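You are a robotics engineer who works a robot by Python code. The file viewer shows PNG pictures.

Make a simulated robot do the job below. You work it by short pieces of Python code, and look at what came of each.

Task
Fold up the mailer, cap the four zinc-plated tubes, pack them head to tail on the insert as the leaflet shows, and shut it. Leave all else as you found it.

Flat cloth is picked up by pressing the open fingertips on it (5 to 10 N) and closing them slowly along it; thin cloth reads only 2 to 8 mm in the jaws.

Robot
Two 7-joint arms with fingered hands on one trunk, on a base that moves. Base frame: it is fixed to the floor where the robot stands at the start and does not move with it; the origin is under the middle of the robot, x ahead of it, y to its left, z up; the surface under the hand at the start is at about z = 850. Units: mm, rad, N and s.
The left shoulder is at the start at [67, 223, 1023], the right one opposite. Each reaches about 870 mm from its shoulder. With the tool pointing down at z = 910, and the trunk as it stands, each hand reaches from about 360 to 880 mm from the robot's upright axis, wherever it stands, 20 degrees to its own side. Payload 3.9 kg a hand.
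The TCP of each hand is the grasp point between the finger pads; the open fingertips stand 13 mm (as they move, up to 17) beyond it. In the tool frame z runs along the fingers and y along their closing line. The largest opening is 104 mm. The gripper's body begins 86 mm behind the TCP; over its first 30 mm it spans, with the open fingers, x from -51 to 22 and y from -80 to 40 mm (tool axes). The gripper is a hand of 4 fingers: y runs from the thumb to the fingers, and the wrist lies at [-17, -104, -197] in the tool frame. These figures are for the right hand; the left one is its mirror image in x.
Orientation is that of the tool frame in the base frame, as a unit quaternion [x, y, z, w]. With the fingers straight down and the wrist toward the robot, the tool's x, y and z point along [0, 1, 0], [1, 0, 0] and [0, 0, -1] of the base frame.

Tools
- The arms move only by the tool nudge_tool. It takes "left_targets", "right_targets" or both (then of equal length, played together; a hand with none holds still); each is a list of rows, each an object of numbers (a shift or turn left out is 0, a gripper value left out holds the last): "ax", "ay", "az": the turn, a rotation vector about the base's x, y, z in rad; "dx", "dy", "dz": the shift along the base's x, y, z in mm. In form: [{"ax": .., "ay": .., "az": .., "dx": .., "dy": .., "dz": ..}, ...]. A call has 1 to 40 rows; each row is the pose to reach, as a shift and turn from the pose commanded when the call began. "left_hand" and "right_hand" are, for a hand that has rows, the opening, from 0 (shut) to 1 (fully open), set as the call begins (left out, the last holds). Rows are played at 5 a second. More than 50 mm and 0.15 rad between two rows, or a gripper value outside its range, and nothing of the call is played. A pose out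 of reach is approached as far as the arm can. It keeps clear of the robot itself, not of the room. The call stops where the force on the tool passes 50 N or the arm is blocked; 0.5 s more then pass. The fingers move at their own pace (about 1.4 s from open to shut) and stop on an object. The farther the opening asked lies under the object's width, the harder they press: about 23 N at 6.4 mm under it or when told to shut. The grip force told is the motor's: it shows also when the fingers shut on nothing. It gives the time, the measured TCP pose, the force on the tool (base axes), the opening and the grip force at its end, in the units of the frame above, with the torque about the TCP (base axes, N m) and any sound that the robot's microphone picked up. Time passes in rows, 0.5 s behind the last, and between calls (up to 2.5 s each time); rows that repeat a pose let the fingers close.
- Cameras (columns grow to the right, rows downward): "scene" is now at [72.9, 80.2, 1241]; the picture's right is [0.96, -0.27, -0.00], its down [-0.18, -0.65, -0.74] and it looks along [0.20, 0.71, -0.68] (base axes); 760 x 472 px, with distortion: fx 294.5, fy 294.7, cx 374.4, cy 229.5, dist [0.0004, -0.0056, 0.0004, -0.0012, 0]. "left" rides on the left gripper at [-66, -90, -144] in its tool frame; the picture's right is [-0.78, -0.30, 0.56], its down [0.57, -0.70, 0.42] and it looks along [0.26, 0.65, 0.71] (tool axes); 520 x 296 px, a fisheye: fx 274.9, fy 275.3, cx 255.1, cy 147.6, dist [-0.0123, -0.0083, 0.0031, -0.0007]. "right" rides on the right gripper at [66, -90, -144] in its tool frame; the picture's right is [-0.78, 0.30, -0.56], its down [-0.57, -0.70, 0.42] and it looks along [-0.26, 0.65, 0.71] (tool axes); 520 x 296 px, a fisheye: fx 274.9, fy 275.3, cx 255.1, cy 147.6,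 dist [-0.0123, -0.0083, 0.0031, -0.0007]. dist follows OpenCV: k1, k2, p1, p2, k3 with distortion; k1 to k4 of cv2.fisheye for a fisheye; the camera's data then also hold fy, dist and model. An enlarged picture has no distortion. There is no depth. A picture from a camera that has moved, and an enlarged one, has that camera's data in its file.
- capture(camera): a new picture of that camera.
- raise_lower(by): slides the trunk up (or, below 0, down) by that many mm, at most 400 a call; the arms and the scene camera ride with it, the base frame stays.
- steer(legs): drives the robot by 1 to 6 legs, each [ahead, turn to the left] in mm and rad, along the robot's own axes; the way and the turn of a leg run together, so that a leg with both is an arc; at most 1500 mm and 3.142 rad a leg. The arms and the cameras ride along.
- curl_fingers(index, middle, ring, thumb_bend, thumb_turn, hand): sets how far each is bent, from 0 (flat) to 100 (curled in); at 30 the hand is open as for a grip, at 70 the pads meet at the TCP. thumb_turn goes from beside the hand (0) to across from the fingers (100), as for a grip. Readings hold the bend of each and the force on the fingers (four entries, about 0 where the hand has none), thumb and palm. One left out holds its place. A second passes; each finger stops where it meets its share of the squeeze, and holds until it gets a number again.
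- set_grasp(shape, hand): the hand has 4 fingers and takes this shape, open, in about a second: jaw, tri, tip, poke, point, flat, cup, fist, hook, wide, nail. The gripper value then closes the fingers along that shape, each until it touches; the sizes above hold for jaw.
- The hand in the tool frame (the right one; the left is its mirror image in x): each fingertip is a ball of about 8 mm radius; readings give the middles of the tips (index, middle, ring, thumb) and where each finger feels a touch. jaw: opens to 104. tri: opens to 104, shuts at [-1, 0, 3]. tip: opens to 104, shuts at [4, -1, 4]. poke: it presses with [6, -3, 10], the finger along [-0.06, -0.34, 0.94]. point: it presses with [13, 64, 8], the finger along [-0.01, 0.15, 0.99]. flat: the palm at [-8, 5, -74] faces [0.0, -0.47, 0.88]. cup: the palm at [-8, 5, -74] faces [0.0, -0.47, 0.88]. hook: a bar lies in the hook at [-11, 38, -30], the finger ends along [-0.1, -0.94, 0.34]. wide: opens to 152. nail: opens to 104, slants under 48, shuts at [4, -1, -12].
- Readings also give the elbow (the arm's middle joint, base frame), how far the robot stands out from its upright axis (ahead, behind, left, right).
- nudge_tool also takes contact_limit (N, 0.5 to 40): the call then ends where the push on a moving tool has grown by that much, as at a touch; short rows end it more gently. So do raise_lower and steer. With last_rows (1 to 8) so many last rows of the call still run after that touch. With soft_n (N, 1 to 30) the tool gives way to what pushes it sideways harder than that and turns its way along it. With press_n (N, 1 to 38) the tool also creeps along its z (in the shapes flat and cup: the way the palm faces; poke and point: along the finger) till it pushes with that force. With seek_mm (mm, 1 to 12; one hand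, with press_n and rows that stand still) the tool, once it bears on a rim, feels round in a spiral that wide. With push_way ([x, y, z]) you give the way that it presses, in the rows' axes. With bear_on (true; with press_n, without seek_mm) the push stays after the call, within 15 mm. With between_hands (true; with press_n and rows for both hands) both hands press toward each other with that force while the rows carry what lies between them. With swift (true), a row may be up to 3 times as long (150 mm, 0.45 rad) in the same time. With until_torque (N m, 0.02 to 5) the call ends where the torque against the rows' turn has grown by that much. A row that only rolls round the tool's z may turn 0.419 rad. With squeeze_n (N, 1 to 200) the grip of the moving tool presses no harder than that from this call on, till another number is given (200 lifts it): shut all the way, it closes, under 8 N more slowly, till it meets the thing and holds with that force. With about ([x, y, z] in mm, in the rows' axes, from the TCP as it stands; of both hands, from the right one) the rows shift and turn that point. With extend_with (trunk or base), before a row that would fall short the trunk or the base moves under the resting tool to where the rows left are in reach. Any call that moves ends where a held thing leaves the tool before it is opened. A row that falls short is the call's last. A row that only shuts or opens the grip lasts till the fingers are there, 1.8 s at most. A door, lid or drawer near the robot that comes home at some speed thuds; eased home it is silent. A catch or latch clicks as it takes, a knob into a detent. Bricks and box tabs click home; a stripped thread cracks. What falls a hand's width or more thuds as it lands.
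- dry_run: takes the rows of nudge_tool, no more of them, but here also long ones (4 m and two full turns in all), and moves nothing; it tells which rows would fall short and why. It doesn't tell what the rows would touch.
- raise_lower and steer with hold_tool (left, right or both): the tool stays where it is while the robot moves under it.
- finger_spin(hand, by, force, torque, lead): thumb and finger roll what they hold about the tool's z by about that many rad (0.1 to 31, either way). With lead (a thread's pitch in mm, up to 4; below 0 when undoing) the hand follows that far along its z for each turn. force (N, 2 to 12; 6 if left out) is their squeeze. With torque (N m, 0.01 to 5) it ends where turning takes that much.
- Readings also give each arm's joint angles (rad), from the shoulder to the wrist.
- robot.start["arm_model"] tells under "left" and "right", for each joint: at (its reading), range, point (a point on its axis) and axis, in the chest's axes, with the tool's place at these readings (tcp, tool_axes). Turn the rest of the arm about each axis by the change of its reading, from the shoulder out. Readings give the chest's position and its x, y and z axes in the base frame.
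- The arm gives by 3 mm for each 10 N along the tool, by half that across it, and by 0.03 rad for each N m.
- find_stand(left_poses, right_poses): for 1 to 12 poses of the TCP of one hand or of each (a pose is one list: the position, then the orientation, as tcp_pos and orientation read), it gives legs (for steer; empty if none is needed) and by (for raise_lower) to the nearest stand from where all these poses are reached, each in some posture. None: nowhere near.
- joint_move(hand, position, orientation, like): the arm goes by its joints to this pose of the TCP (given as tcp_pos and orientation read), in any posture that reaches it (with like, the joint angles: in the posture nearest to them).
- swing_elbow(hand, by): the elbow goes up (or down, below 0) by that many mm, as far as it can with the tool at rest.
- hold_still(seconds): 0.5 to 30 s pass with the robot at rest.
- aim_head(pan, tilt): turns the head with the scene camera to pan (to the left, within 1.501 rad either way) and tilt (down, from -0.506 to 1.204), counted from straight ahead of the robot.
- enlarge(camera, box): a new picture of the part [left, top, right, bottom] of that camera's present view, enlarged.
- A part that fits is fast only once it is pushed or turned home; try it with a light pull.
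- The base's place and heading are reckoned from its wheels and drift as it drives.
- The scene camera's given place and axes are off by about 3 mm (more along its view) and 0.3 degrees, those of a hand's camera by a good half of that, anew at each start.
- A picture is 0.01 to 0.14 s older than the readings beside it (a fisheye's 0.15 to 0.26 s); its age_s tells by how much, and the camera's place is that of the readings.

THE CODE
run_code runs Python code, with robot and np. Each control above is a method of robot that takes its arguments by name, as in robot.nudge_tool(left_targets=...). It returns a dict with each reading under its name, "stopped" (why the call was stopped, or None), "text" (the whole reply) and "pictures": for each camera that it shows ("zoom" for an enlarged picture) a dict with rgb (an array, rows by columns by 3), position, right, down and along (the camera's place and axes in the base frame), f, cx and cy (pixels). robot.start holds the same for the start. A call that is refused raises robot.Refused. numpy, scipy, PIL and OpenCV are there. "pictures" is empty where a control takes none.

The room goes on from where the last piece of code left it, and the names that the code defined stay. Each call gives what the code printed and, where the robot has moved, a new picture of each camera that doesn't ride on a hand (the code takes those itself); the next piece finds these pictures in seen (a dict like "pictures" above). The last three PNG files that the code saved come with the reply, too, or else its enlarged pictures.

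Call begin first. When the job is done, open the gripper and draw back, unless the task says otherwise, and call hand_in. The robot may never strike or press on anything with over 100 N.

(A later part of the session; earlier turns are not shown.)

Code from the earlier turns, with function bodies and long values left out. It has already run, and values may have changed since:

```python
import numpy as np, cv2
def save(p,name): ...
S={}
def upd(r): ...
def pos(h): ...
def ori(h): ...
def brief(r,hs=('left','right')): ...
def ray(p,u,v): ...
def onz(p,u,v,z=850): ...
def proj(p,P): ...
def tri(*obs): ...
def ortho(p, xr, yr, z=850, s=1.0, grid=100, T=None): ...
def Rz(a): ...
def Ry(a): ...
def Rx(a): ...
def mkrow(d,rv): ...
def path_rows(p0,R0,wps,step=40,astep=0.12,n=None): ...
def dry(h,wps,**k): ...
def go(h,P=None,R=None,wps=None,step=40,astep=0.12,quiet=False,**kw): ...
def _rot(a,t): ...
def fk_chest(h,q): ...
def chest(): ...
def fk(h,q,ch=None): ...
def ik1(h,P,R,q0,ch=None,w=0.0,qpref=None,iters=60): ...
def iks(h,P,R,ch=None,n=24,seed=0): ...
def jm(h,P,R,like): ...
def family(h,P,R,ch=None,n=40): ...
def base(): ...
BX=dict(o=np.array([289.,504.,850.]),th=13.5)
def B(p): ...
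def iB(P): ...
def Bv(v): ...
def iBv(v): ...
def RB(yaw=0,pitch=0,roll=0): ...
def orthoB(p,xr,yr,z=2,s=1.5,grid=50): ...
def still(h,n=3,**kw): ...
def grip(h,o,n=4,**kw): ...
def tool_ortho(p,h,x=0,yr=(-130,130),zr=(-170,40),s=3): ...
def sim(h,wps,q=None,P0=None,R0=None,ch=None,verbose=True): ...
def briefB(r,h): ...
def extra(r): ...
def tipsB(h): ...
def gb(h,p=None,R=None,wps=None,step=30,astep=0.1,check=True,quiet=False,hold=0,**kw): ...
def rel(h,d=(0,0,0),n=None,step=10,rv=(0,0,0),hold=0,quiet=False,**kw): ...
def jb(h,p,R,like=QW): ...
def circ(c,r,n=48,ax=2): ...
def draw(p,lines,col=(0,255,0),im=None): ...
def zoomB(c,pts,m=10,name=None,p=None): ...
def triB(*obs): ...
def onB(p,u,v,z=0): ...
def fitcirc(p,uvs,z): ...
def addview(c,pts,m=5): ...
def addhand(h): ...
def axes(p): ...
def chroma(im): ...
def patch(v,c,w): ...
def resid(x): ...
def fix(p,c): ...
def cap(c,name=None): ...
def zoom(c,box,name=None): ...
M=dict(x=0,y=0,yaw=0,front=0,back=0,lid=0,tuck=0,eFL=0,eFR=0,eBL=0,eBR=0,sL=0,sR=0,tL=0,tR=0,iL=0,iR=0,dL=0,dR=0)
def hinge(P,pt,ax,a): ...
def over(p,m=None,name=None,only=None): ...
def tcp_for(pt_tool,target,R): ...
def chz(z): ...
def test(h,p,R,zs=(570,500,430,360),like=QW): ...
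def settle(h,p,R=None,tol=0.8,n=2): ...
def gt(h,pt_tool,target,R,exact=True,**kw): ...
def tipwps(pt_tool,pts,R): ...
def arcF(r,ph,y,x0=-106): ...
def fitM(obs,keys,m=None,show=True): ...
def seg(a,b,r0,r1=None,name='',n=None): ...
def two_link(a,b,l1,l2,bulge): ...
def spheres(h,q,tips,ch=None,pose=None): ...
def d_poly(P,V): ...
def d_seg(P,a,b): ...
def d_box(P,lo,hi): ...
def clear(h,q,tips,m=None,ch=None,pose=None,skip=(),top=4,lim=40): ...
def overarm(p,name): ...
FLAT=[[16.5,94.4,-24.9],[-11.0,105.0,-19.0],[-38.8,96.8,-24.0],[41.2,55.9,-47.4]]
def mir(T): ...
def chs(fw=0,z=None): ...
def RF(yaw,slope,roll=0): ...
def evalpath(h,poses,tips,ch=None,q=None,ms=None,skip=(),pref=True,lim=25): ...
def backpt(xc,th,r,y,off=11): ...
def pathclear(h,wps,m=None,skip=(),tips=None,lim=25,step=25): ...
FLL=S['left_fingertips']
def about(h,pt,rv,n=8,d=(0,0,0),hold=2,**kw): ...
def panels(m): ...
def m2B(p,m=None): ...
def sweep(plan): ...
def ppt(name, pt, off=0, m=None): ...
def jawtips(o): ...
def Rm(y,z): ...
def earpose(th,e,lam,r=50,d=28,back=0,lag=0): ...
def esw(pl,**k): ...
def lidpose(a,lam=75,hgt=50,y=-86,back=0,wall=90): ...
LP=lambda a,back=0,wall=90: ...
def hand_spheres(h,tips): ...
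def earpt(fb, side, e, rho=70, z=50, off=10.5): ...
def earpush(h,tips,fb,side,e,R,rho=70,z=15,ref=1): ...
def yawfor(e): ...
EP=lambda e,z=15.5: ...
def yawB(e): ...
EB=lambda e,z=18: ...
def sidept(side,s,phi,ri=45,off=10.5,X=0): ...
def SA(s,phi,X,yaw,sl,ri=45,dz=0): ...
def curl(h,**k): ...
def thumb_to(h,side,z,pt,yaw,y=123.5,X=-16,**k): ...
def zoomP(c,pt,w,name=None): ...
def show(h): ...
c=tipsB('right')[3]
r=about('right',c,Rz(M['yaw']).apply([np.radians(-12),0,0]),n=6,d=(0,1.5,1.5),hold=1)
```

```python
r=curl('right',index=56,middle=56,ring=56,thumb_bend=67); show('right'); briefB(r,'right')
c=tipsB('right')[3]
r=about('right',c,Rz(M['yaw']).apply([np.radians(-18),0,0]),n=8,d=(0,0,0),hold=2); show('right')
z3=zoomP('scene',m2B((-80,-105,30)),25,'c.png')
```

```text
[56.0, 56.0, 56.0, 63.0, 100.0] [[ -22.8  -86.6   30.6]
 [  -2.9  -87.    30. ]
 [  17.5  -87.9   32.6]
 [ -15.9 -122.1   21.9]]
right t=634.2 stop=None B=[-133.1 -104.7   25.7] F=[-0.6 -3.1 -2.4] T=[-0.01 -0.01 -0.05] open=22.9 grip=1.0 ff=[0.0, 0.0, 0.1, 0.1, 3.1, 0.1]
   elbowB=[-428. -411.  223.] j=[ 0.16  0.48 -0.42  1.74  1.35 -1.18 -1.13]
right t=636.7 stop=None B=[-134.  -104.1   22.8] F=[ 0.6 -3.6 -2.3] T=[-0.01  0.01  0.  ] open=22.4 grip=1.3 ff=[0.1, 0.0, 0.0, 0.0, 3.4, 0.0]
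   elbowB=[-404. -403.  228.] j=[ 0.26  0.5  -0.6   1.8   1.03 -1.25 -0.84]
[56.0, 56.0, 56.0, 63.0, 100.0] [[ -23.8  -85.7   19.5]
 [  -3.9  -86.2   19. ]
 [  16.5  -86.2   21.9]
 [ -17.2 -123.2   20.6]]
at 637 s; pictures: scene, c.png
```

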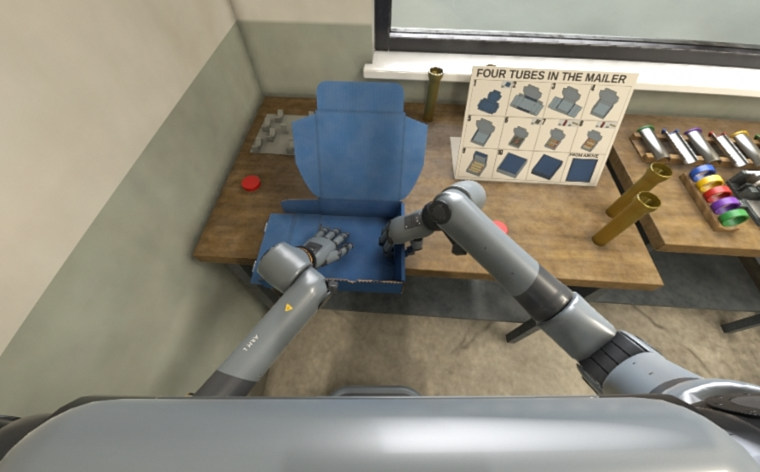

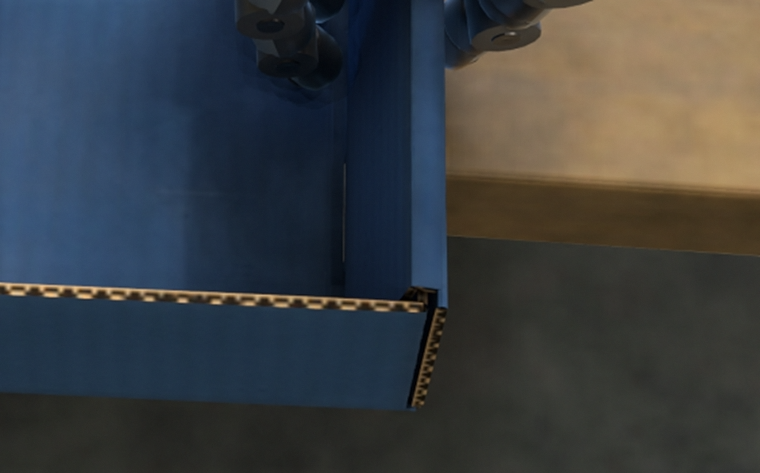

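```python
c=tipsB('right')[3]
r=about('right',c,Rz(M['yaw']).apply([np.radians(-7),0,0]),n=4,d=(0,-4,-1.5),hold=2); show('right')
r=upd(robot.curl_fingers(hand='right',thumb_bend=85)); extra(r); briefB(r,'right'); show('right')
r=upd(robot.curl_fingers(hand='right',index=80,middle=80,ring=80,thumb_bend=85)); extra(r); briefB(r,'right'); show('right')
for i in range(3):
    if S['right_opening']<11: break
    c=tipsB('right')[3]
    r=about('right',c,Rz(M['yaw']).apply([np.radians(5),0,0]),n=3,hold=1)
    r=upd(robot.curl_fingers(hand='right',index=80,middle=80,ring=80,thumb_bend=85)); extra(r); briefB(r,'right'); show('right')
z3=zoomP('scene',m2B((-80,-105,30)),25,'c.png')
```

```text
right t=639.2 stop=None B=[-133.2 -105.8   18.6] F=[-1.1  0.8  1.4] T=[ 0.03  0.04 -0.03] open=23.9 grip=0.9 ff=[2.0, 0.0, 0.0, 0.0, 0.0, 0.0]
   elbowB=[-393. -400.  230.] j=[ 0.3   0.5  -0.66  1.79  0.93 -1.3  -0.75]
[56.0, 56.0, 56.0, 68.0, 100.0] [[ -23.4  -89.1   11.4]
 [  -3.1  -88.6   11.9]
 [  17.3  -88.2   14.8]
 [ -15.3 -126.6   17.3]]
right t=640.5 stop=None B=[-132.  -107.2   19.2] F=[-0.6 -5.   4.4] T=[0.59 0.27 0.12] open=18.5 grip=21.6 ff=[17.1, 4.5, 2.2, 0.0, 19.7, 0.1]
   elbowB=[-394. -399.  230.] j=[ 0.3   0.5  -0.65  1.79  0.95 -1.3  -0.77]
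[54.0, 56.0, 57.0, 75.0, 100.0] [[ -22.3  -88.7   11.9]
 [  -2.1  -90.    12.7]
 [  18.5  -90.4   16.7]
 [ -14.2 -119.9   18.8]]
right t=641.8 stop=None B=[-132.9 -108.4   20.9] F=[ 1.1 -3.9  6.4] T=[0.56 0.1  0.23] open=17.7 grip=21.8 ff=[13.0, 7.1, 4.6, 0.1, 18.8, 0.1]
   elbowB=[-392. -403.  230.] j=[ 0.3   0.5  -0.65  1.79  0.95 -1.3  -0.77]
[54.0, 55.0, 57.0, 74.0, 100.0] [[ -23.4  -91.6   12.4]
 [  -3.1  -90.8   12.2]
 [  17.5  -92.2   16.3]
 [ -15.1 -122.5   21.2]]
right t=643.1 stop=None B=[-133.1 -107.6   18.8] F=[-1.6 -3.8  2.4] T=[0.26 0.02 0.21] open=16.7 grip=18.8 ff=[8.4, 4.9, 4.8, 0.0, 19.0, 0.0]
   elbowB=[-401. -407.  230.] j=[ 0.26  0.51 -0.61  1.8   1.01 -1.25 -0.83]
right t=644.4 stop=None B=[-132.6 -107.1   20.8] F=[-1.9 -3.4  2.3] T=[ 0.27 -0.07  0.25] open=16.6 grip=20.2 ff=[5.6, 6.8, 5.9, 0.1, 20.4, 0.0]
   elbowB=[-401. -407.  230.] j=[ 0.26  0.51 -0.61  1.8   1.01 -1.25 -0.83]
[54.0, 55.0, 56.0, 76.0, 100.0] [[ -23.   -89.6   13. ]
 [  -3.5  -90.3   13.7]
 [  16.9  -90.7   17. ]
 [ -14.8 -120.2   19.3]]
right t=645.7 stop=None B=[-133.7 -109.7   18.7] F=[-1.6 -3.5 -0.6] T=[ 0.13 -0.12  0.18] open=15.3 grip=18.5 ff=[4.7, 5.6, 5.8, 0.1, 19.6, 0.0]
   elbowB=[-409. -410.  229.] j=[ 0.23  0.51 -0.56  1.78  1.1  -1.22 -0.91]
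right t=647.0 stop=None B=[-133.9 -109.3   18.7] F=[-0.6 -3.4 -1.8] T=[ 0.13 -0.12  0.24] open=14.8 grip=18.3 ff=[3.6, 6.3, 6.8, 0.1, 19.6, 0.0]
   elbowB=[-406. -409.  226.] j=[ 0.24  0.51 -0.56  1.78  1.1  -1.22 -0.91]
[55.0, 56.0, 57.0, 76.0, 100.0] [[ -25.   -93.1   13.3]
 [  -4.4  -93.    13.2]
 [  16.   -94.    17.1]
 [ -17.  -121.    18.9]]
right t=648.3 stop=None B=[-133.9 -109.8   17.8] F=[-2.2 -4.9 -3.4] T=[ 0.03 -0.06  0.3 ] open=13.5 grip=17.2 ff=[3.1, 5.6, 6.6, 0.0, 19.6, 0.0]
   elbowB=[-420. -414.  225.] j=[ 0.21  0.51 -0.52  1.77  1.18 -1.19 -0.99]
right t=649.6 stop=None B=[-134.  -109.5   18.1] F=[-2.9 -3.8 -2.1] T=[0.07 0.   0.25] open=11.6 grip=17.5 ff=[4.4, 5.4, 5.8, 0.1, 19.3, 0.0]
   elbowB=[-420. -414.  225.] j=[ 0.21  0.51 -0.52  1.77  1.18 -1.19 -0.99]
[56.0, 57.0, 58.0, 76.0, 100.0] [[ -24.3  -94.4   14.1]
 [  -4.7  -94.3   13.6]
 [  14.9  -96.2   18.4]
 [ -17.6 -120.3   18.2]]
at 650 s; pictures: scene, c.png
```

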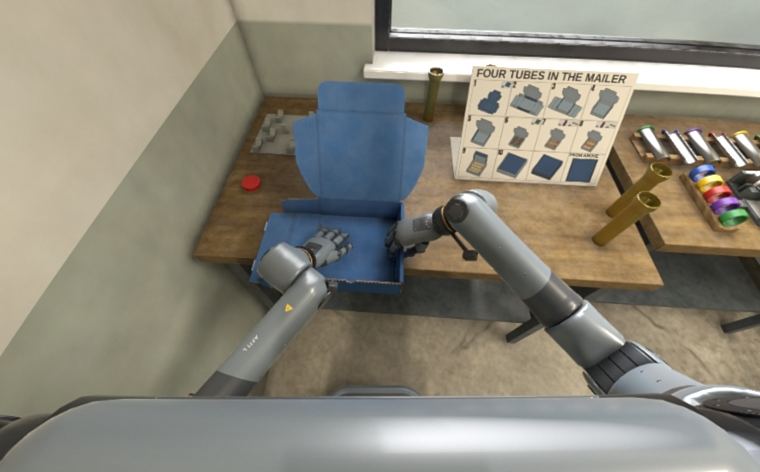

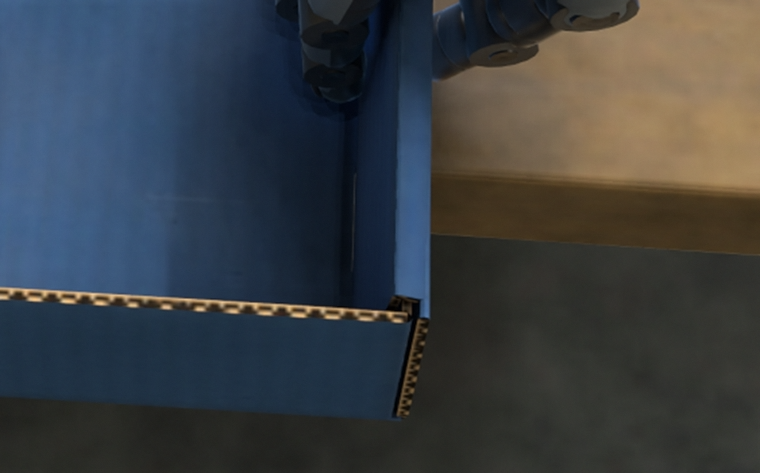

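```python
for i in range(2):
    c=tipsB('right')[3]
    r=about('right',c,Rz(M['yaw']).apply([np.radians(5),0,0]),n=3,hold=1,d=(1,-1,0))
    r=upd(robot.curl_fingers(hand='right',index=80,middle=80,ring=80,thumb_bend=85)); extra(r); briefB(r,'right'); show('right')
    if S['right_opening']<8.5: break
z3=zoomP('scene',m2B((-80,-105,30)),25,'c.png'); z1=zoom('left',(350,0,410,40),'a.png'); z2=zoom('left',(290,0,350,30),'b.png')
```

```text
right t=650.9 stop=None B=[-134.3 -108.2   17.6] F=[-2.6 -1.6 -5.7] T=[-0.33 -0.05  0.24] open=10.9 grip=19.4 ff=[7.1, 5.3, 5.6, 0.1, 20.6, 0.0]
   elbowB=[-422. -411.  223.] j=[ 0.19  0.51 -0.48  1.74  1.28 -1.18 -1.07]
right t=652.2 stop=None B=[-133.5 -108.    18.3] F=[-1.2 -1.5 -6.8] T=[-0.5   0.04  0.15] open=8.0 grip=21.4 ff=[9.8, 4.7, 5.2, 0.0, 22.4, 0.0]
   elbowB=[-419. -412.  223.] j=[ 0.19  0.51 -0.48  1.74  1.27 -1.18 -1.06]
[60.0, 60.0, 61.0, 74.0, 100.0] [[ -22.8  -96.4   16.8]
 [  -3.3  -97.8   14.7]
 [  16.2  -98.5   19.3]
 [ -16.6 -119.    17.2]]
at 652 s; pictures: scene, c.png, a.png, b.png
```

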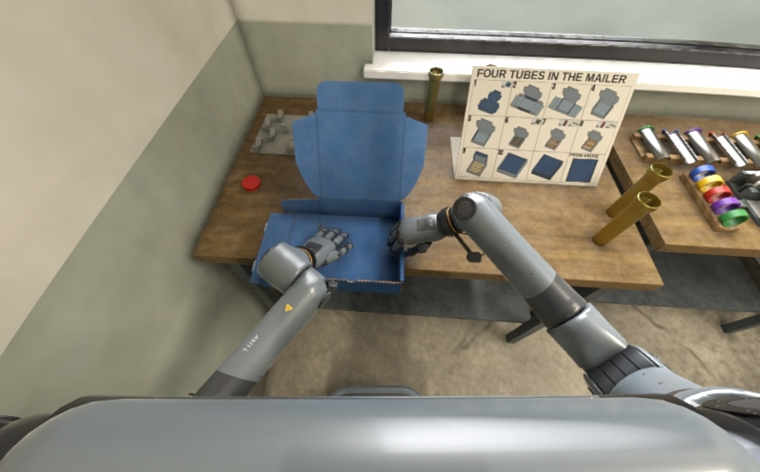

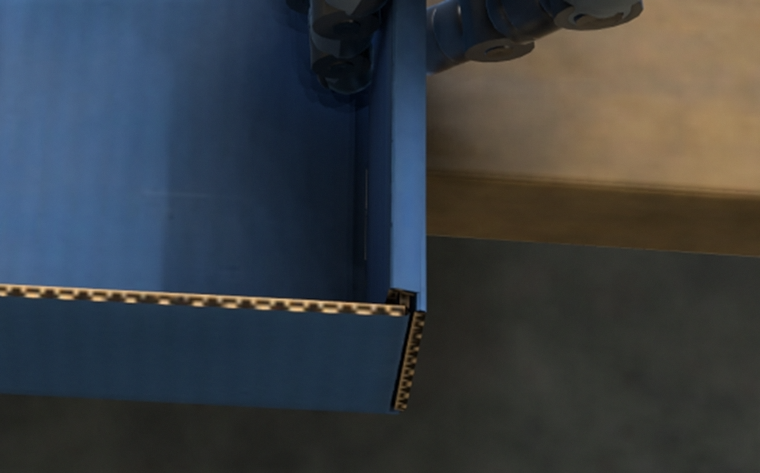

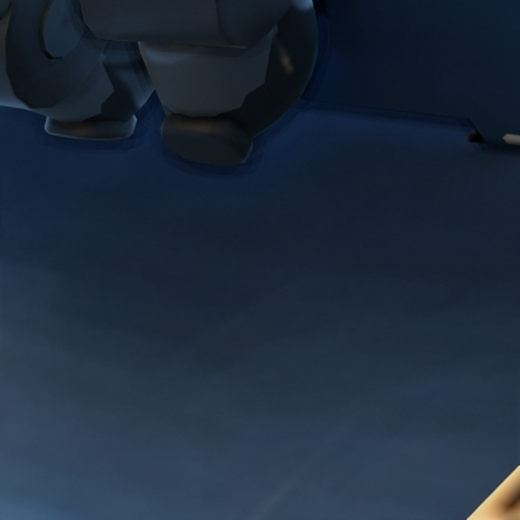

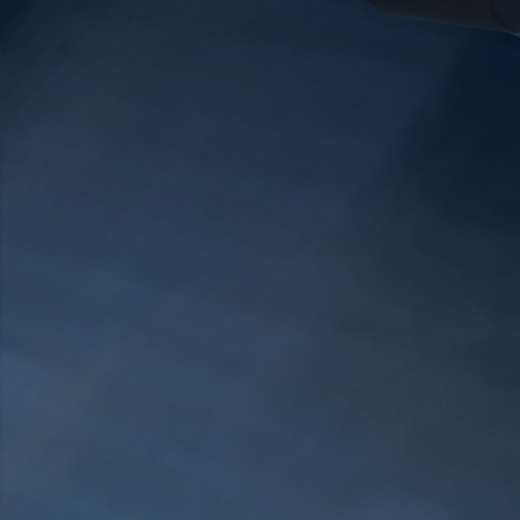

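```python
print([k for k in S if not k.startswith(('left_','right_'))])
c=tipsB('right')[3]
r=about('right',c,Rz(M['yaw']).apply([np.radians(-12),0,0]),n=6,hold=2,d=(0,0,1)); show('right')
print([k for k in r if not k.startswith(('left_','right_'))])
z3=zoomP('scene',m2B((-80,-105,30)),25,'c.png'); z1=zoom('left',(350,0,430,40),'a.png')
```

```text
['stopped', 'time_s', 'trunk travel left (down, up)', 'robot x, y, heading', 'stands out', 'chest position', 'chest axes', 'head pan, tilt', 'arm_model', "right joints allow a turn about the tool's z of", 'right hand out of reach, approached as far as the arm can', 'stopped in row 11 (right hand)', "left joints allow a turn about the tool's z of", 'stopped in row 7 (left hand)', 'stopped in row 6 (right hand)', 'stopped in row 8 (right hand)', 'stopped in row 4 (right hand)']
right t=654.3 stop=None B=[-131.3 -108.2   18.8] F=[-3.2 -3.2 -4.2] T=[0.08 0.02 0.21] open=6.8 grip=17.2 ff=[6.0, 4.8, 4.8, 0.1, 19.2, 0.0]
   elbowB=[-406. -407.  228.] j=[ 0.26  0.52 -0.59  1.79  1.07 -1.23 -0.87]
[61.0, 61.0, 62.0, 68.0, 100.0] [[ -21.   -99.2   12.5]
 [  -1.8  -98.2   13.4]
 [  18.1  -99.    16.7]
 [ -14.8 -118.8   19.1]]
['stopped', 'text', 'time_s', "right joints allow a turn about the tool's z of", 'trunk travel left (down, up)', 'robot x, y, heading', 'stands out', 'chest position', 'chest axes', 'head pan, tilt', 'pictures']
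at 654 s; pictures: scene, c.png, a.png
```

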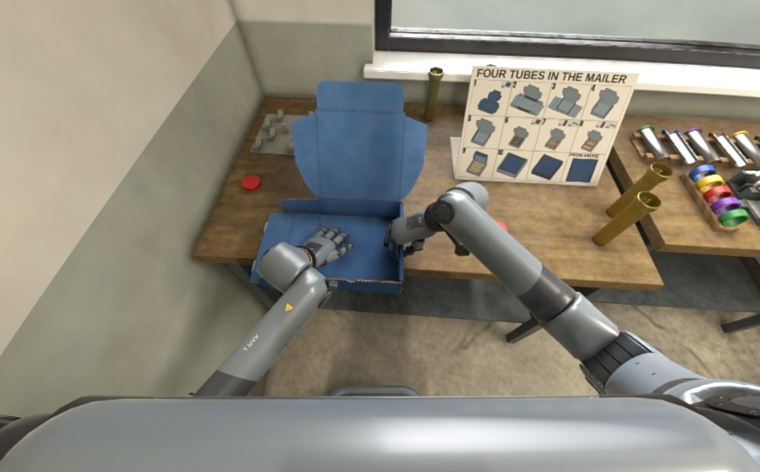

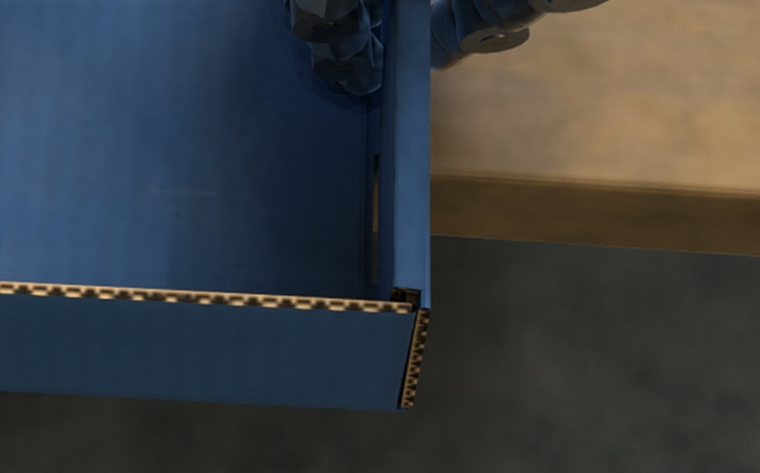

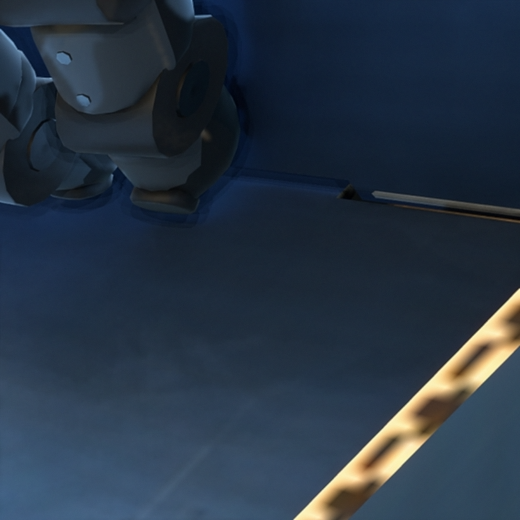

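```python
r=rel('right',(0,0,-2),n=2,hold=1)
for b in(60,58,55):
    r=upd(robot.curl_fingers(hand='right',index=b,middle=b,ring=b)); extra(r); briefB(r,'right'); show('right')
z3=zoomP('scene',m2B((-80,-105,30)),25,'c.png'); z1=zoom('left',(350,0,430,40),'a.png')
```

```text
right t=655.4 stop=None B=[-131.4 -108.1   18.5] F=[-2.7 -3.7 -1.8] T=[0.07 0.   0.23] open=6.8 grip=17.7 ff=[5.9, 5.0, 5.0, 0.1, 19.8, 0.0]
   elbowB=[-406. -407.  228.] j=[ 0.26  0.52 -0.59  1.78  1.07 -1.23 -0.87]
  >> heard: click, click, click, click
right t=656.7 stop=None B=[-130.6 -106.    19.4] F=[-1.9 -1.1 -2. ] T=[ 0.04 -0.03 -0.04] open=10.2 grip=2.2 ff=[1.3, 0.0, 0.0, 0.0, 2.8, 0.0]
   elbowB=[-406. -407.  228.] j=[ 0.25  0.51 -0.59  1.79  1.06 -1.23 -0.86]
[61.0, 60.0, 60.0, 75.0, 100.0] [[ -20.   -96.9   14. ]
 [  -0.4  -95.4   13.7]
 [  18.6  -96.2   17.3]
 [ -11.7 -120.1   18.2]]
right t=658.0 stop=None B=[-131.7 -107.    18.7] F=[-0.2 -0.5  0.3] T=[ 0.02  0.01 -0.01] open=16.7 grip=0.6 ff=[0.0, 0.1, 0.1, 0.0, 0.5, 0.0]
   elbowB=[-406. -407.  228.] j=[ 0.25  0.52 -0.59  1.79  1.06 -1.23 -0.86]
[57.0, 57.0, 57.0, 67.0, 100.0] [[ -22.   -91.7   12.9]
 [  -1.8  -89.7   15.4]
 [  18.8  -90.8   17.9]
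 [  -9.5 -122.4   18. ]]
right t=659.3 stop=None B=[-131.7 -107.    18.7] F=[-0.5 -0.7 -0.2] T=[ 0.01  0.01 -0.01] open=20.4 grip=0.0 ff=[0.1, 0.0, 0.0, 0.0, 0.5, 0.0]
   elbowB=[-406. -407.  228.] j=[ 0.25  0.51 -0.59  1.79  1.06 -1.23 -0.86]
[55.0, 55.0, 55.0, 68.0, 100.0] [[ -21.6  -88.    15.1]
 [  -1.6  -88.3   15.3]
 [  19.4  -87.6   17.4]
 [ -12.1 -121.7   17.8]]
at 659 s; pictures: scene, c.png, a.png
```

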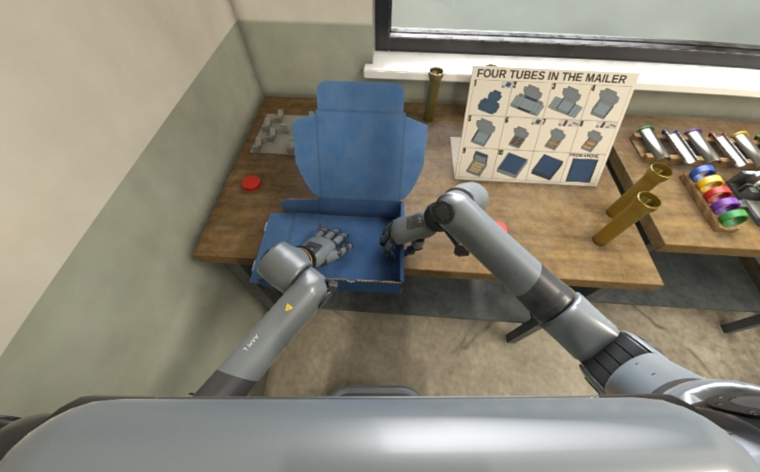

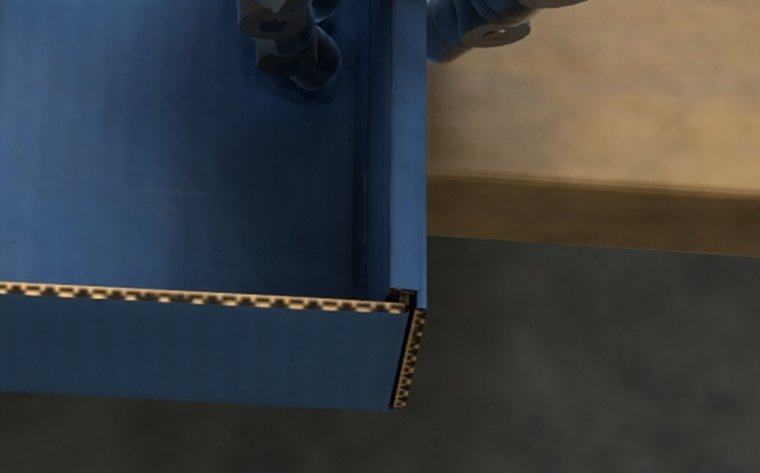

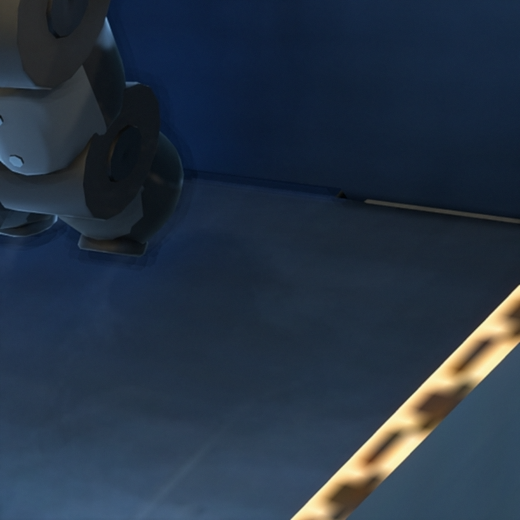

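```python
r=curl('right',index=40,middle=40,ring=40,thumb_bend=50)
rel('right',(0,0,85),step=12)
M.update(sR=90,tR=90,iR=90)
gb('right',m2B((-10,-190,150)),RB(75,-10,0),step=20,quiet=True)
upd(robot.set_grasp(shape='flat',hand='right')); upd(robot.hold_still(seconds=1.5))
zs=zoomB('scene',[(-250,260,0),(-250,-160,0),(20,260,100),(20,-160,100)],3); over(zs,name='a.png'); save(zs,'b.png')
```

```text
right t=663.2 stop=None B=[-131.7 -107.9  103.9] F=[ 0.3 -0.4  0.4] T=[ 0.01  0.01 -0.02] open=66.8 grip=0.1 ff=[0.1, 0.0, 0.0, 0.1, 0.0, 0.0]
   elbowB=[-391. -421.  239.] j=[ 0.29  0.56 -0.51  1.98  1.1  -1.38 -0.71]
at 667 s; pictures: scene, a.png, b.png
```

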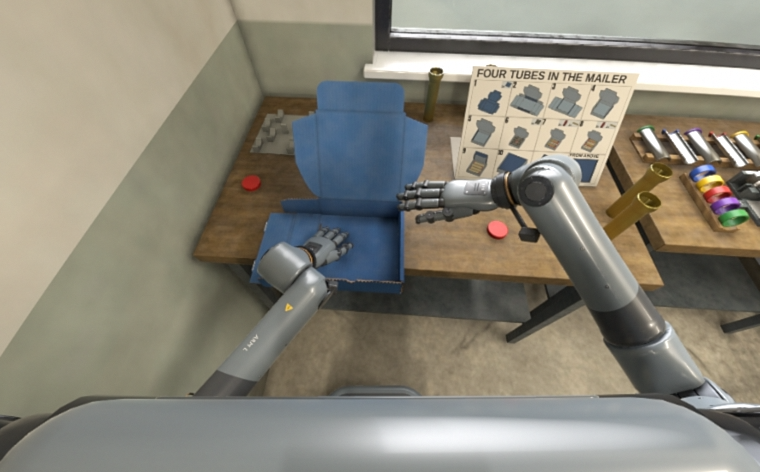

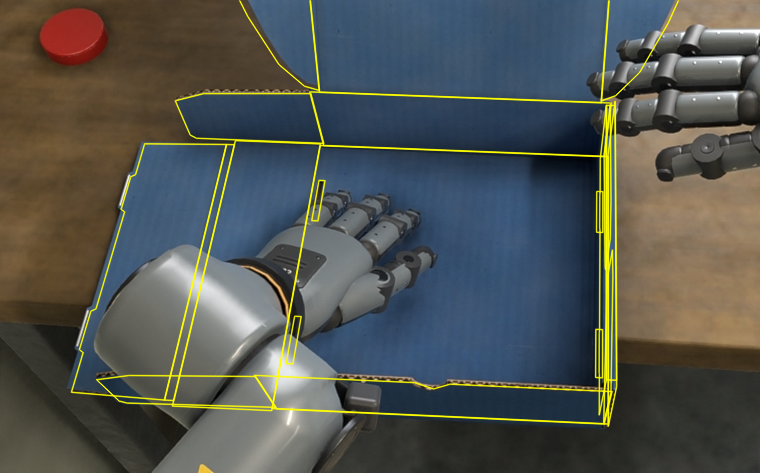

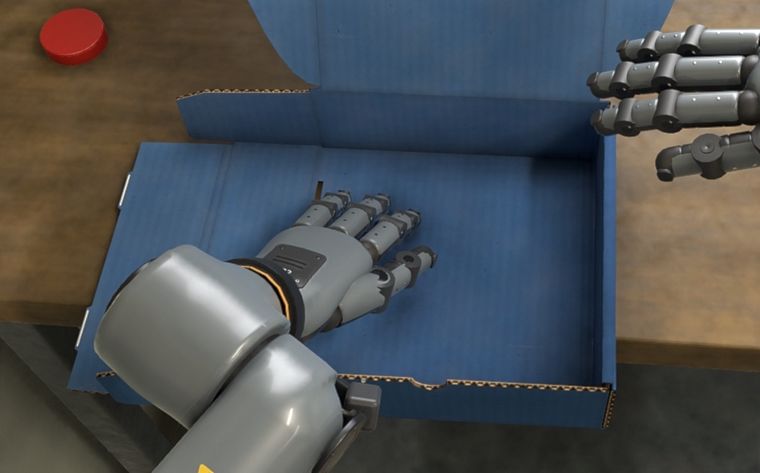

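```python
fitM([(zs,'iL',1,68,389),(zs,'iL',10,140,142),(zs,'front',3,428,387),(zs,'sR',0,607,429),(zs,'slotL1',1,324,181)],['x','y','yaw','front'])
Rq=RF(88,35); z0=zoom('left',(370,0,450,40),'a.png')
gt('right',FLAT[1],m2B((10,-106,92)),Rq,step=15)
r=rel('right',(0,0,-16),step=1.5,contact_limit=3); print(tipsB('right')[1],S['right_touch'])
r=still('right',8,press_n=11,push_way=[0,0,-1]); extra(r); briefB(r,'right'); show('right')
r=rel('right',(0,-20,50),step=12)
z1=zoom('left',(370,0,450,40),'b.png')
```

```text
{'x': -123.9, 'y': 9.8, 'yaw': 1.9, 'front': 87.7} res [-0.2  1.6  3.1  0.6  1.2  0.1 -2.8 -1.  -1.  -0.7]
right settled [-123.7 -201.1   82. ]
right t=670.4 stop=None B=[-123.7 -201.1   82. ] F=[ 0.4 -0.4  0.8] T=[0.02 0.01 0.02] open=95.9 grip=0.1 ff=[0.0, 0.0, 0.0, 0.0, 0.0, 0.0]
   elbowB=[-414. -458.  254.] j=[ 0.2   0.69 -0.4   1.97  1.13 -1.41 -0.79]
right t=673.1 stop=None B=[-123.1 -200.    67.3] F=[0.8 0.4 1.1] T=[ 0.04 -0.04 -0.04] open=95.9 grip=0.0 ff=[0.1, 0.3, 0.0, 0.0, 0.0, 0.1]
   elbowB=[-417. -457.  251.] j=[ 0.2   0.68 -0.42  1.94  1.12 -1.38 -0.82]
[-108.071  -94.161   77.659] [None, [-10.8, 102.5, -12.9], None, None]
right t=675.2 stop=None B=[-122.5 -198.9   57.1] F=[-0.2 -0.8  9.8] T=[ 1.   -0.19  0.03] open=95.9 grip=0.1 ff=[2.3, 4.7, 4.4, 0.0, 0.0, 0.0]
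   elbowB=[-419. -454.  248.] j=[ 0.18  0.67 -0.42  1.92  1.13 -1.34 -0.86]
[0.0, 0.0, 0.0, 33.0, 0.0] [[ -16.2 -110.7   77.4]
 [  11.9 -102.4   72.2]
 [  40.3 -113.3   76.8]
 [ -43.2 -147.5  100.6]]
right t=676.7 stop=None B=[-121.6 -221.6  102.1] F=[ 0.1  0.6 -0.7] T=[-0.02 -0.01  0.  ] open=0.0 grip=0.0 ff=[0.0, 0.0, 0.0, 0.0, 0.0, 0.0]
   elbowB=[-419. -471.  266.] j=[ 0.19  0.74 -0.35  2.01  1.19 -1.44 -0.8 ]
at 677 s; pictures: scene, a.png, b.png
```

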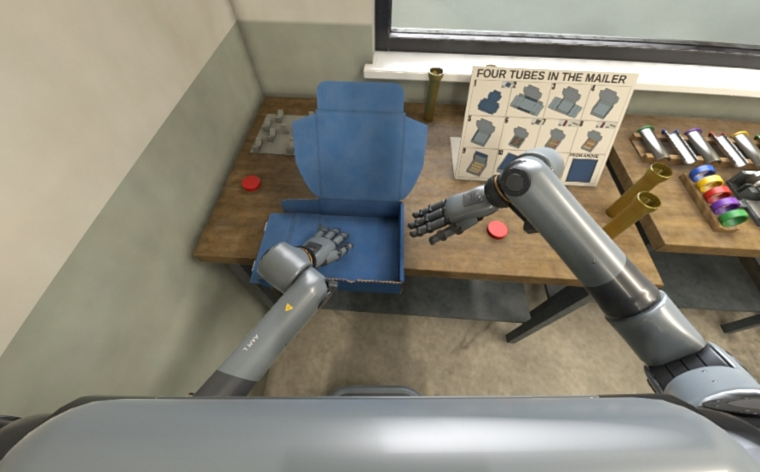

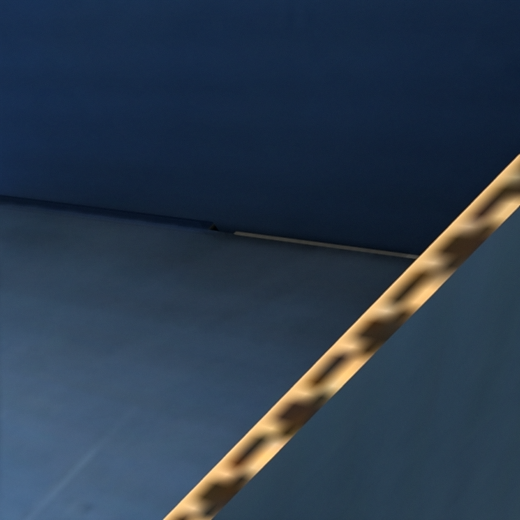

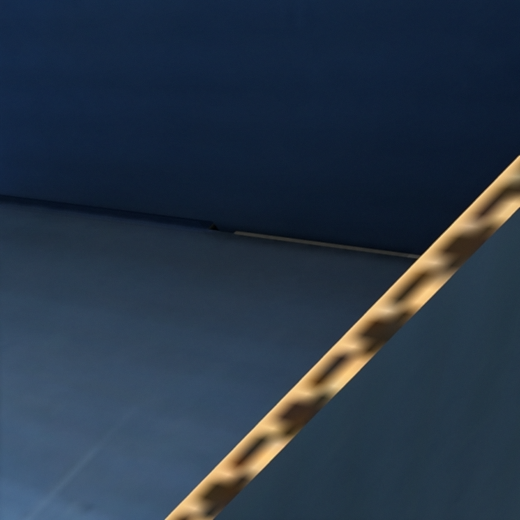

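```python
rel('left',(0,0,15),step=4,quiet=True)
gb('left',wps=tipwps(FLL[1],[(-60,90,120),(-90,230,170)],RF(-12,30)),step=20,quiet=True)
gb('right',(-130,-190,150),RB(50,-10,0),step=20,quiet=True)
upd(robot.set_grasp(shape='jaw',hand='right'))
zs=zoomB('scene',[(-250,260,0),(-250,-160,0),(20,260,100),(20,-160,100)],3); over(zs,name='a.png')
Rr=RB(M['yaw'],-5,0); g=m2B((-111.5,-42,48))
w=[(g+[30,-30,80],RB(15,-15,0)),(g+[0,0,45],RB(M['yaw'],-12,0)),(g,Rr)]; pathclear('right',w,M)
```

```text
path right margin 0.13 err 0.0 q [-0.6 -0.1 -0.9  1.9 -0.9 -1.   0.8] [(20, 'iR', 'ring_t'), (20, 'tR', 'ring_t'), (24, 'eFR', 'ring_t')]
at 685 s; pictures: scene, a.png
```

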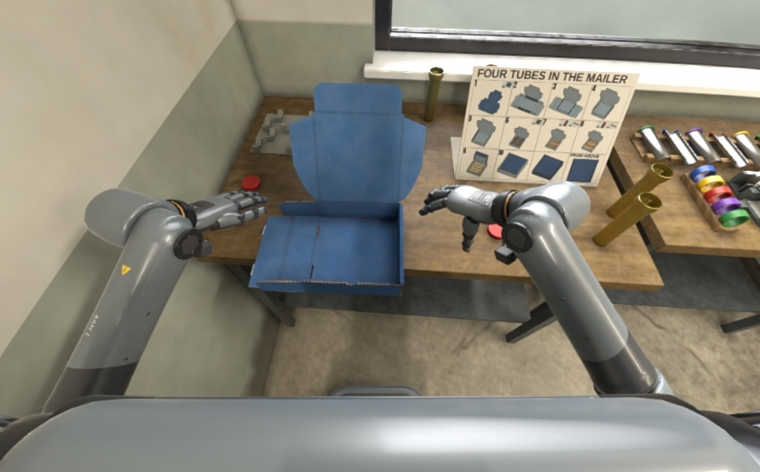

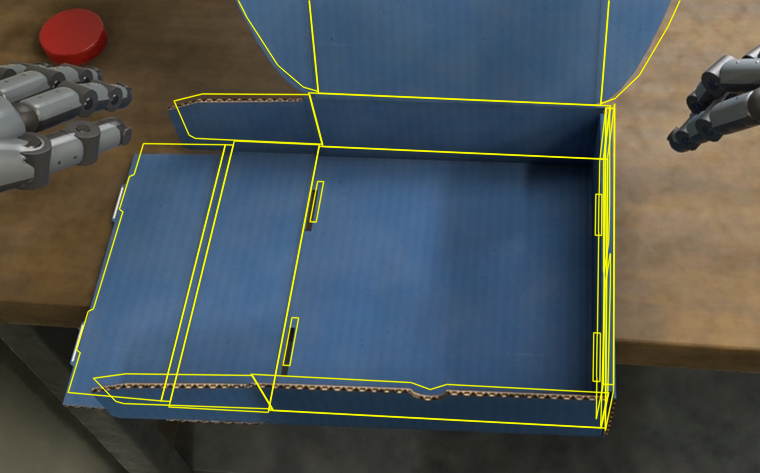

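```python
fitM([(zs,'iL',1,64,404),(zs,'iL',10,134,155),(zs,'front',3,426,398),(zs,'sR',0,605,435),(zs,'slotL1',1,322,189),(zs,'eFL',3,91,389),(zs,'eBL',3,168,108),(zs,'back',1,306,99)],['x','y','yaw','front','back'])
Rr=RB(90+M['yaw'],0,0); g=m2B((10,-110,52))
M2=dict(M,x=-75,y=-125,yaw=30); g2=m2B((10,-110,52),M2); Rr2=RB(120,0,0)
w=[(g+[0,0,60],Rr),(g,Rr)]; pathclear('right',w,M,tips=jawtips(50))
pathclear('right',w+[(g2,Rr2)],None,tips=jawtips(10))
P=panels(M2); print(P['floor'].round(),P['iL'][[0,1,10]].round(),P['tuck'][[2,5]].round(),P['dL'][5],P['dR'][5])
```

```text
{'x': -130.0, 'y': 10.8, 'yaw': 2.6, 'front': 88.2, 'back': 88.4} res [-0.   0.6  3.2 -2.6  3.1 -0.7  0.1  1.5 -2.9 -0.1 -1.3  0.7  0.1  0.2 -2.5 -0.6]
  path right margin 0.22 err 0.0 q [ 0.3  0.5 -0.6  1.8  1.1 -1.3 -0.8] [(20, 'iR', 'middle_t'), (20, 'sR', 'thumb_t'), (20, 'tR', 'thumb_t'), (22, 'eBR', 'thumb_t'), (25, 'eFR', 'thumb_t')]
  path right margin 0.22 err 0.0 q [ 0.7  0.5 -0.6  1.1  1.5 -1.6 -1.6] []
[[-226.  -82.    2.]
 [ -37.   28.    2.]
 [  76. -168.    2.]
 [-113. -278.    2.]] [[-261.  -16.    2.]
 [-291.   41.    2.]
 [-111.  145.    2.]] [[ 69.  65. 317.]
 [161. -95. 317.]] [  6.339 107.287 239.636] [ 178.506 -161.014  233.104]
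at 685 s; pictures: none, as the robot has not moved
```

```python
gb('right',wps=w,step=15,right_hand=0.5,quiet=True); settle('right',g,Rr)
r=grip('right',0,8,squeeze_n=10); briefB(r,'right')
mids=[dict(M,x=M['x']+(M2['x']-M['x'])*a,y=M['y']+(M2['y']-M['y'])*t,yaw=M['yaw']+(M2['yaw']-M['yaw'])*t) for t,a in((.25,.5),(.5,.8),(.75,1),(1,1))]
r=gb('right',wps=[(m2B((10,-110,52),m),RB(90+m['yaw'],0,0)) for m in mids],step=8,astep=0.04,hold=2,contact_limit=8)
M.update(x=-75,y=-125,yaw=30)
r=grip('right',0.45,5); rel('right',(0,0,60),step=12)
gb('right',(40,-290,170),RB(70,-10,0),step=20,quiet=True)
zs=zoomB('scene',[(-300,160,0),(-200,-300,0),(80,160,100),(80,-300,100)],3); over(zs,name='a.png'); save(zs,'b.png')
```

```text
right settled [-114.7  -98.3   52.7]
right t=692.8 stop=None B=[-114.7  -98.2   52.5] F=[ 0.   0.9 -0.6] T=[0.03 0.01 0.03] open=5.1 grip=10.1 ff=[4.8, 2.4, 2.1, 0.0, 9.2, 0.0]
   elbowB=[-378. -406.  239.] j=[ 0.34  0.52 -0.59  1.79  1.1  -1.3  -0.82]
right t=699.7 stop=None B=[ -10.9 -215.6   52.5] F=[-0.3 -0.7  0.8] T=[ 0.03 -0.02 -0.06] open=4.5 grip=9.9 ff=[6.1, 1.8, 0.1, 0.1, 8.2, 0.0]
   elbowB=[-282. -379.  311.] j=[ 0.74  0.53 -0.55  1.08  1.45 -1.61 -1.64]
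right t=703.5 stop=None B=[ -10.9 -215.3  113. ] F=[ 1.  -0.5 -0.1] T=[ 0.01  0.02 -0.03] open=45.3 grip=0.1 ff=[0.1, 0.0, 0.1, 0.0, 0.1, 0.0]
   elbowB=[-283. -401.  318.] j=[ 0.74  0.6  -0.49  1.25  1.49 -1.7  -1.51]
at 706 s; pictures: scene, a.png, b.png
```

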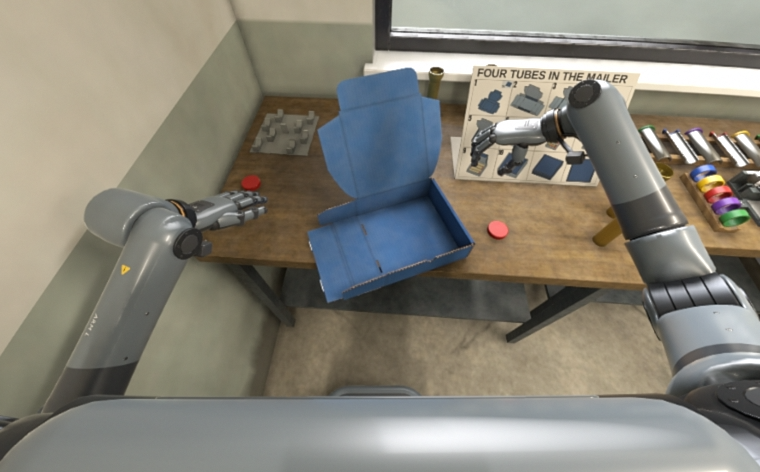

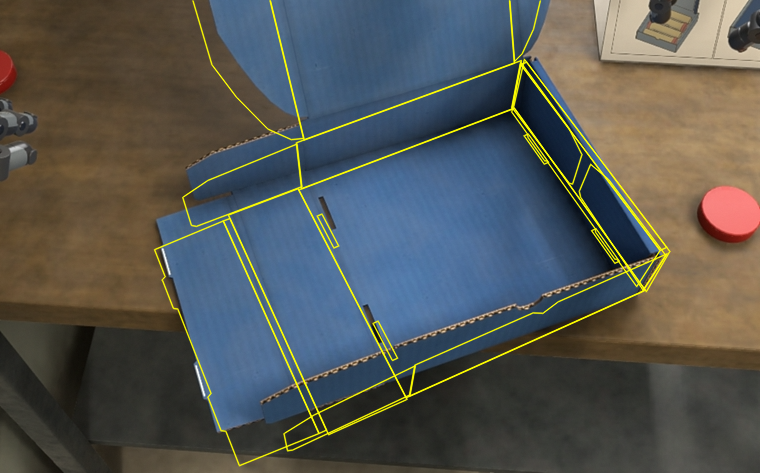

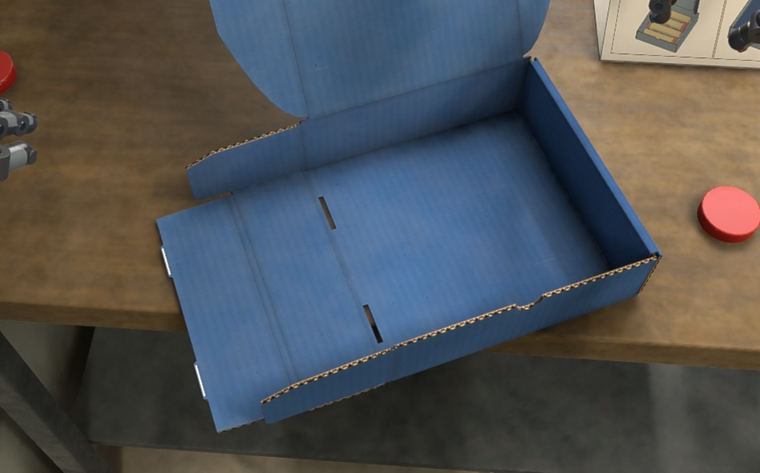

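```python
fitM([(zs,'iL',1,217,431),(zs,'iL',10,155,219),(zs,'front',3,527,306),(zs,'sR',0,638,294),(zs,'slotL1',2,318,198),(zs,'slotL-1',2,377,343),(zs,'eFL',3,261,402),(zs,'eBL',3,186,168),(zs,'back',1,301,121),(zs,'back',2,531,58),(zs,'eBL',5,199,199)],['x','y','yaw','front','back','eFL','eBL'])
upd(robot.set_grasp(shape='flat',hand='right')); upd(robot.hold_still(seconds=1.5))
Rh=RF(M['yaw']+10,38); w=tipwps(FLAT[1],[m2B((25,-48,130)),m2B((35,-48,60)),m2B((35,-48,16))],Rh); pathclear('right',w,M)
FLL=S['left_fingertips']
def EFL(e,z=17): return earpush('left',FLL,-1,1,e,RF(M['yaw']-float(np.interp(e,[0,45,90,140],[45,60,88,110])),22),z=z)
def EBL(e,z=18.5): return earpush('left',FLL,1,1,e,RF(M['yaw']-float(np.interp(e,[0,40,90,135],[103,103,88,68])),18),z=z,rho=float(np.interp(e,[60,100,130],[76,72,66])),ref=0)
es=[-8,5,30,60,90,110,130]
evalpath('left',[EFL(e) for e in es],FLL,q=S['left_joint angles'],ms=[dict(M,eFL=max(e,0)) for e in es],pref=False);
evalpath('left',[EBL(e) for e in es],FLL,q=S['left_joint angles'],ms=[dict(M,eBL=max(e,0),eFL=89) for e in es],pref=False);
```

```text
{'x': -66.0, 'y': -122.1, 'yaw': 25.1, 'front': 88.5, 'back': 88.2, 'eFL': -0.8, 'eBL': 0.2} res [ 0.4  1.3  1.2 -1.1  0.3 -0.2  0.1  0.7 -0.4 -1.3  0.2 -0.3 -1.   0.3 -0.4  0.4 -0.8  1.2  0.6 -1.6 -0.  -0.3]
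  path right margin 0.31 err 0.0 q [ 0.1  0.6 -0.6  1.9  0.5 -1.1  0.2] [(4, 'floor', 'middle_t'), (7, 'table', 'middle_t'), (16, 'iR', 'ring'), (16, 'tR', 'ring'), (21, 'sR', 'palm'), (22, 'eBR', 'ring')]
0 e 0.0 mg 0.17 1 [-1.   0.2 -0.7  2.1 -0.4 -0.4  0.1] el [-800.  129.  299.] [(13, 'eFL', 'ring_t'), (22, 'iL', 'ring_t')]
1 e 0.0 mg 0.26 1 [-0.9  0.3 -0.7  2.2 -0.3 -0.5  0.1] el [-786.  160.  282.] [(0, 'eFL', 'ring_t'), (8, 'iL', 'ring_t'), (10, 'sL', 'middle_t'), (13, 'tL', 'middle_t')]
2 e 0.0 mg 0.33 4 [-0.6  0.5 -0.7  2.2 -0.  -0.6  0. ] el [-731.  242.  255.] [(0, 'eFL', 'ring_t'), (5, 'sL', 'middle_t'), (5, 'tL', 'middle_t'), (8, 'iL', 'ring_t')]
3 e 0.0 mg 0.37 4 [-0.3  0.8 -0.7  2.1  0.4 -0.6 -0.1] el [-636.  328.  258.] [(0, 'eFL', 'middle_t'), (5, 'sL', 'middle_t'), (9, 'tL', 'ring_t'), (11, 'table', 'ring_t')]
4 e 0.0 mg 0.5 4 [ 0.2  1.  -1.   2.   1.  -0.5 -0.4] el [-514.  376.  297.] [(-16, 'wallL', 'elbow'), (1, 'eFL', 'middle_t'), (5, 'sL', 'middle_t'), (7, 'floor', 'middle_t')]
5 e 0.0 mg 0.6 4 [ 0.4  0.9 -1.1  1.9  1.3 -0.6 -0.6] el [-464.  370.  307.] [(-9, 'wallL', 'elbow'), (1, 'eFL', 'middle_t'), (5, 'floor', 'middle_t'), (8, 'sL', 'index_t')]
6 e 0.0 mg 0.72 4 [ 0.5  0.9 -1.1  1.8  1.5 -0.7 -0.9] el [-427.  353.  308.] [(1, 'eFL', 'index_t'), (5, 'floor', 'middle_t'), (9, 'table', 'middle_t'), (9, 'wallL', 'elbow')]
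0 e 0.0 mg 0.73 4 [ 0.7  0.5 -0.4  0.8  1.6 -1.3 -1.6] el [-355.  269.  293.] [(6, 'eBL', 'thumb_t'), (8, 'table', 'middle_t'), (16, 'sL', 'index_t'), (19, 'iL', 'index_t')]
1 e 0.0 mg 0.76 6 [ 0.6  0.5 -0.4  0.9  1.6 -1.3 -1.5] el [-381.  284.  279.] [(0, 'eBL', 'index_t'), (8, 'iL', 'index_t'), (8, 'sL', 'index_t'), (8, 'tL', 'index_t')]
2 e 0.001 mg 0.8 6 [ 0.4  0.6 -0.4  1.2  1.6 -1.2 -1.4] el [-417.  299.  263.] [(0, 'eBL', 'index_t'), (5, 'sL', 'middle_t'), (7, 'tL', 'index_t'), (8, 'iL', 'index_t')]
3 e 0.0 mg 0.96 6 [ 0.3  0.6 -0.5  1.5  1.5 -1.1 -1.2] el [-463.  308.  247.] [(0, 'eBL', 'middle_t'), (5, 'sL', 'middle_t'), (8, 'table', 'middle_t'), (18, 'tL', 'index_t')]
4 e 0.001 mg 0.87 4 [ 0.2  0.6 -0.5  1.6  1.3 -0.9 -1. ] el [-496.  307.  236.] [(1, 'eBL', 'middle_t'), (5, 'sL', 'middle_t'), (7, 'floor', 'middle_t'), (8, 'table', 'middle_t')]
5 e 0.001 mg 0.78 4 [ 0.1  0.6 -0.5  1.7  1.  -0.8 -0.7] el [-519.  296.  225.] [(1, 'eBL', 'middle_t'), (5, 'floor', 'middle_t'), (7, 'sL', 'index_t'), (8, 'table', 'middle_t')]
6 e 0.0 mg 0.74 4 [ 0.   0.5 -0.6  1.8  0.7 -0.7 -0.4] el [-538.  269.  209.] [(1, 'eBL', 'middle_t'), (3, 'eFL', 'thumb_t'), (5, 'floor', 'middle_t'), (7, 'sL', 'ring_t')]
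at 708 s; pictures: scene
```

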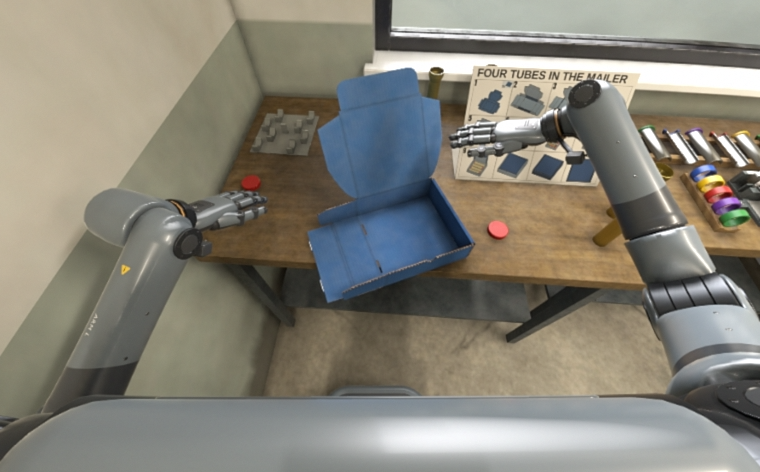

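```python
gb('right',(-60,-300,170),RB(40,-15,0),step=25,quiet=True)
r=upd(robot.raise_lower(by=130)); print(S['trunk travel left (down, up)'])
def baseB(): b=base(); p=iB([b[0],b[1],850]); return np.array([p[0],p[1],np.degrees(b[2])-BX['th']]).round(1)
def drive(fw=0,turn=0,**k):
    r=upd(robot.steer(legs=[[float(fw),float(np.radians(turn))]],**k)); print('drive',fw,turn,r['stopped'],baseB()); extra(r); return r
print(baseB())
drive(-250); drive(0,-40); drive(215); drive(0,3-baseB()[2])
for h in('left','right'): briefB(S,h)
```

```text
[-906.0, 34.0]
[-603.   -79.     5.2]
drive -250 0 None [-846.4 -105.5    5.9]
drive 0 -40 None [-850.3 -103.3  -33.3]
drive 215 0 None [-669.1 -218.7  -33.1]
drive 0 36.1 None [-671.1 -219.5    3.4]
left t=721.4 stop=None B=[-251.3   91.3  276.4] F=[-0.6 -0.7 -0.1] T=[ 0.02 -0.03  0.02] open=96.1 grip=0.1 ff=[0.0, 0.0, 0.0, 0.0, 0.0, 0.0]
   elbowB=[-675.  164.  368.] j=[-0.27  0.6  -0.04  2.37  0.57 -1.36  0.1 ]
right t=721.4 stop=None B=[-128.8 -459.2  301.2] F=[-0.6  0.  -1.3] T=[0. 0. 0.] open=96.0 grip=0.0 ff=[0.1, 0.0, 0.0, 0.0, 0.1, 0.0]
   elbowB=[-574. -634.  386.] j=[-0.12  0.74 -0.    2.16  1.   -1.   -0.26]
at 721 s; pictures: scene
```

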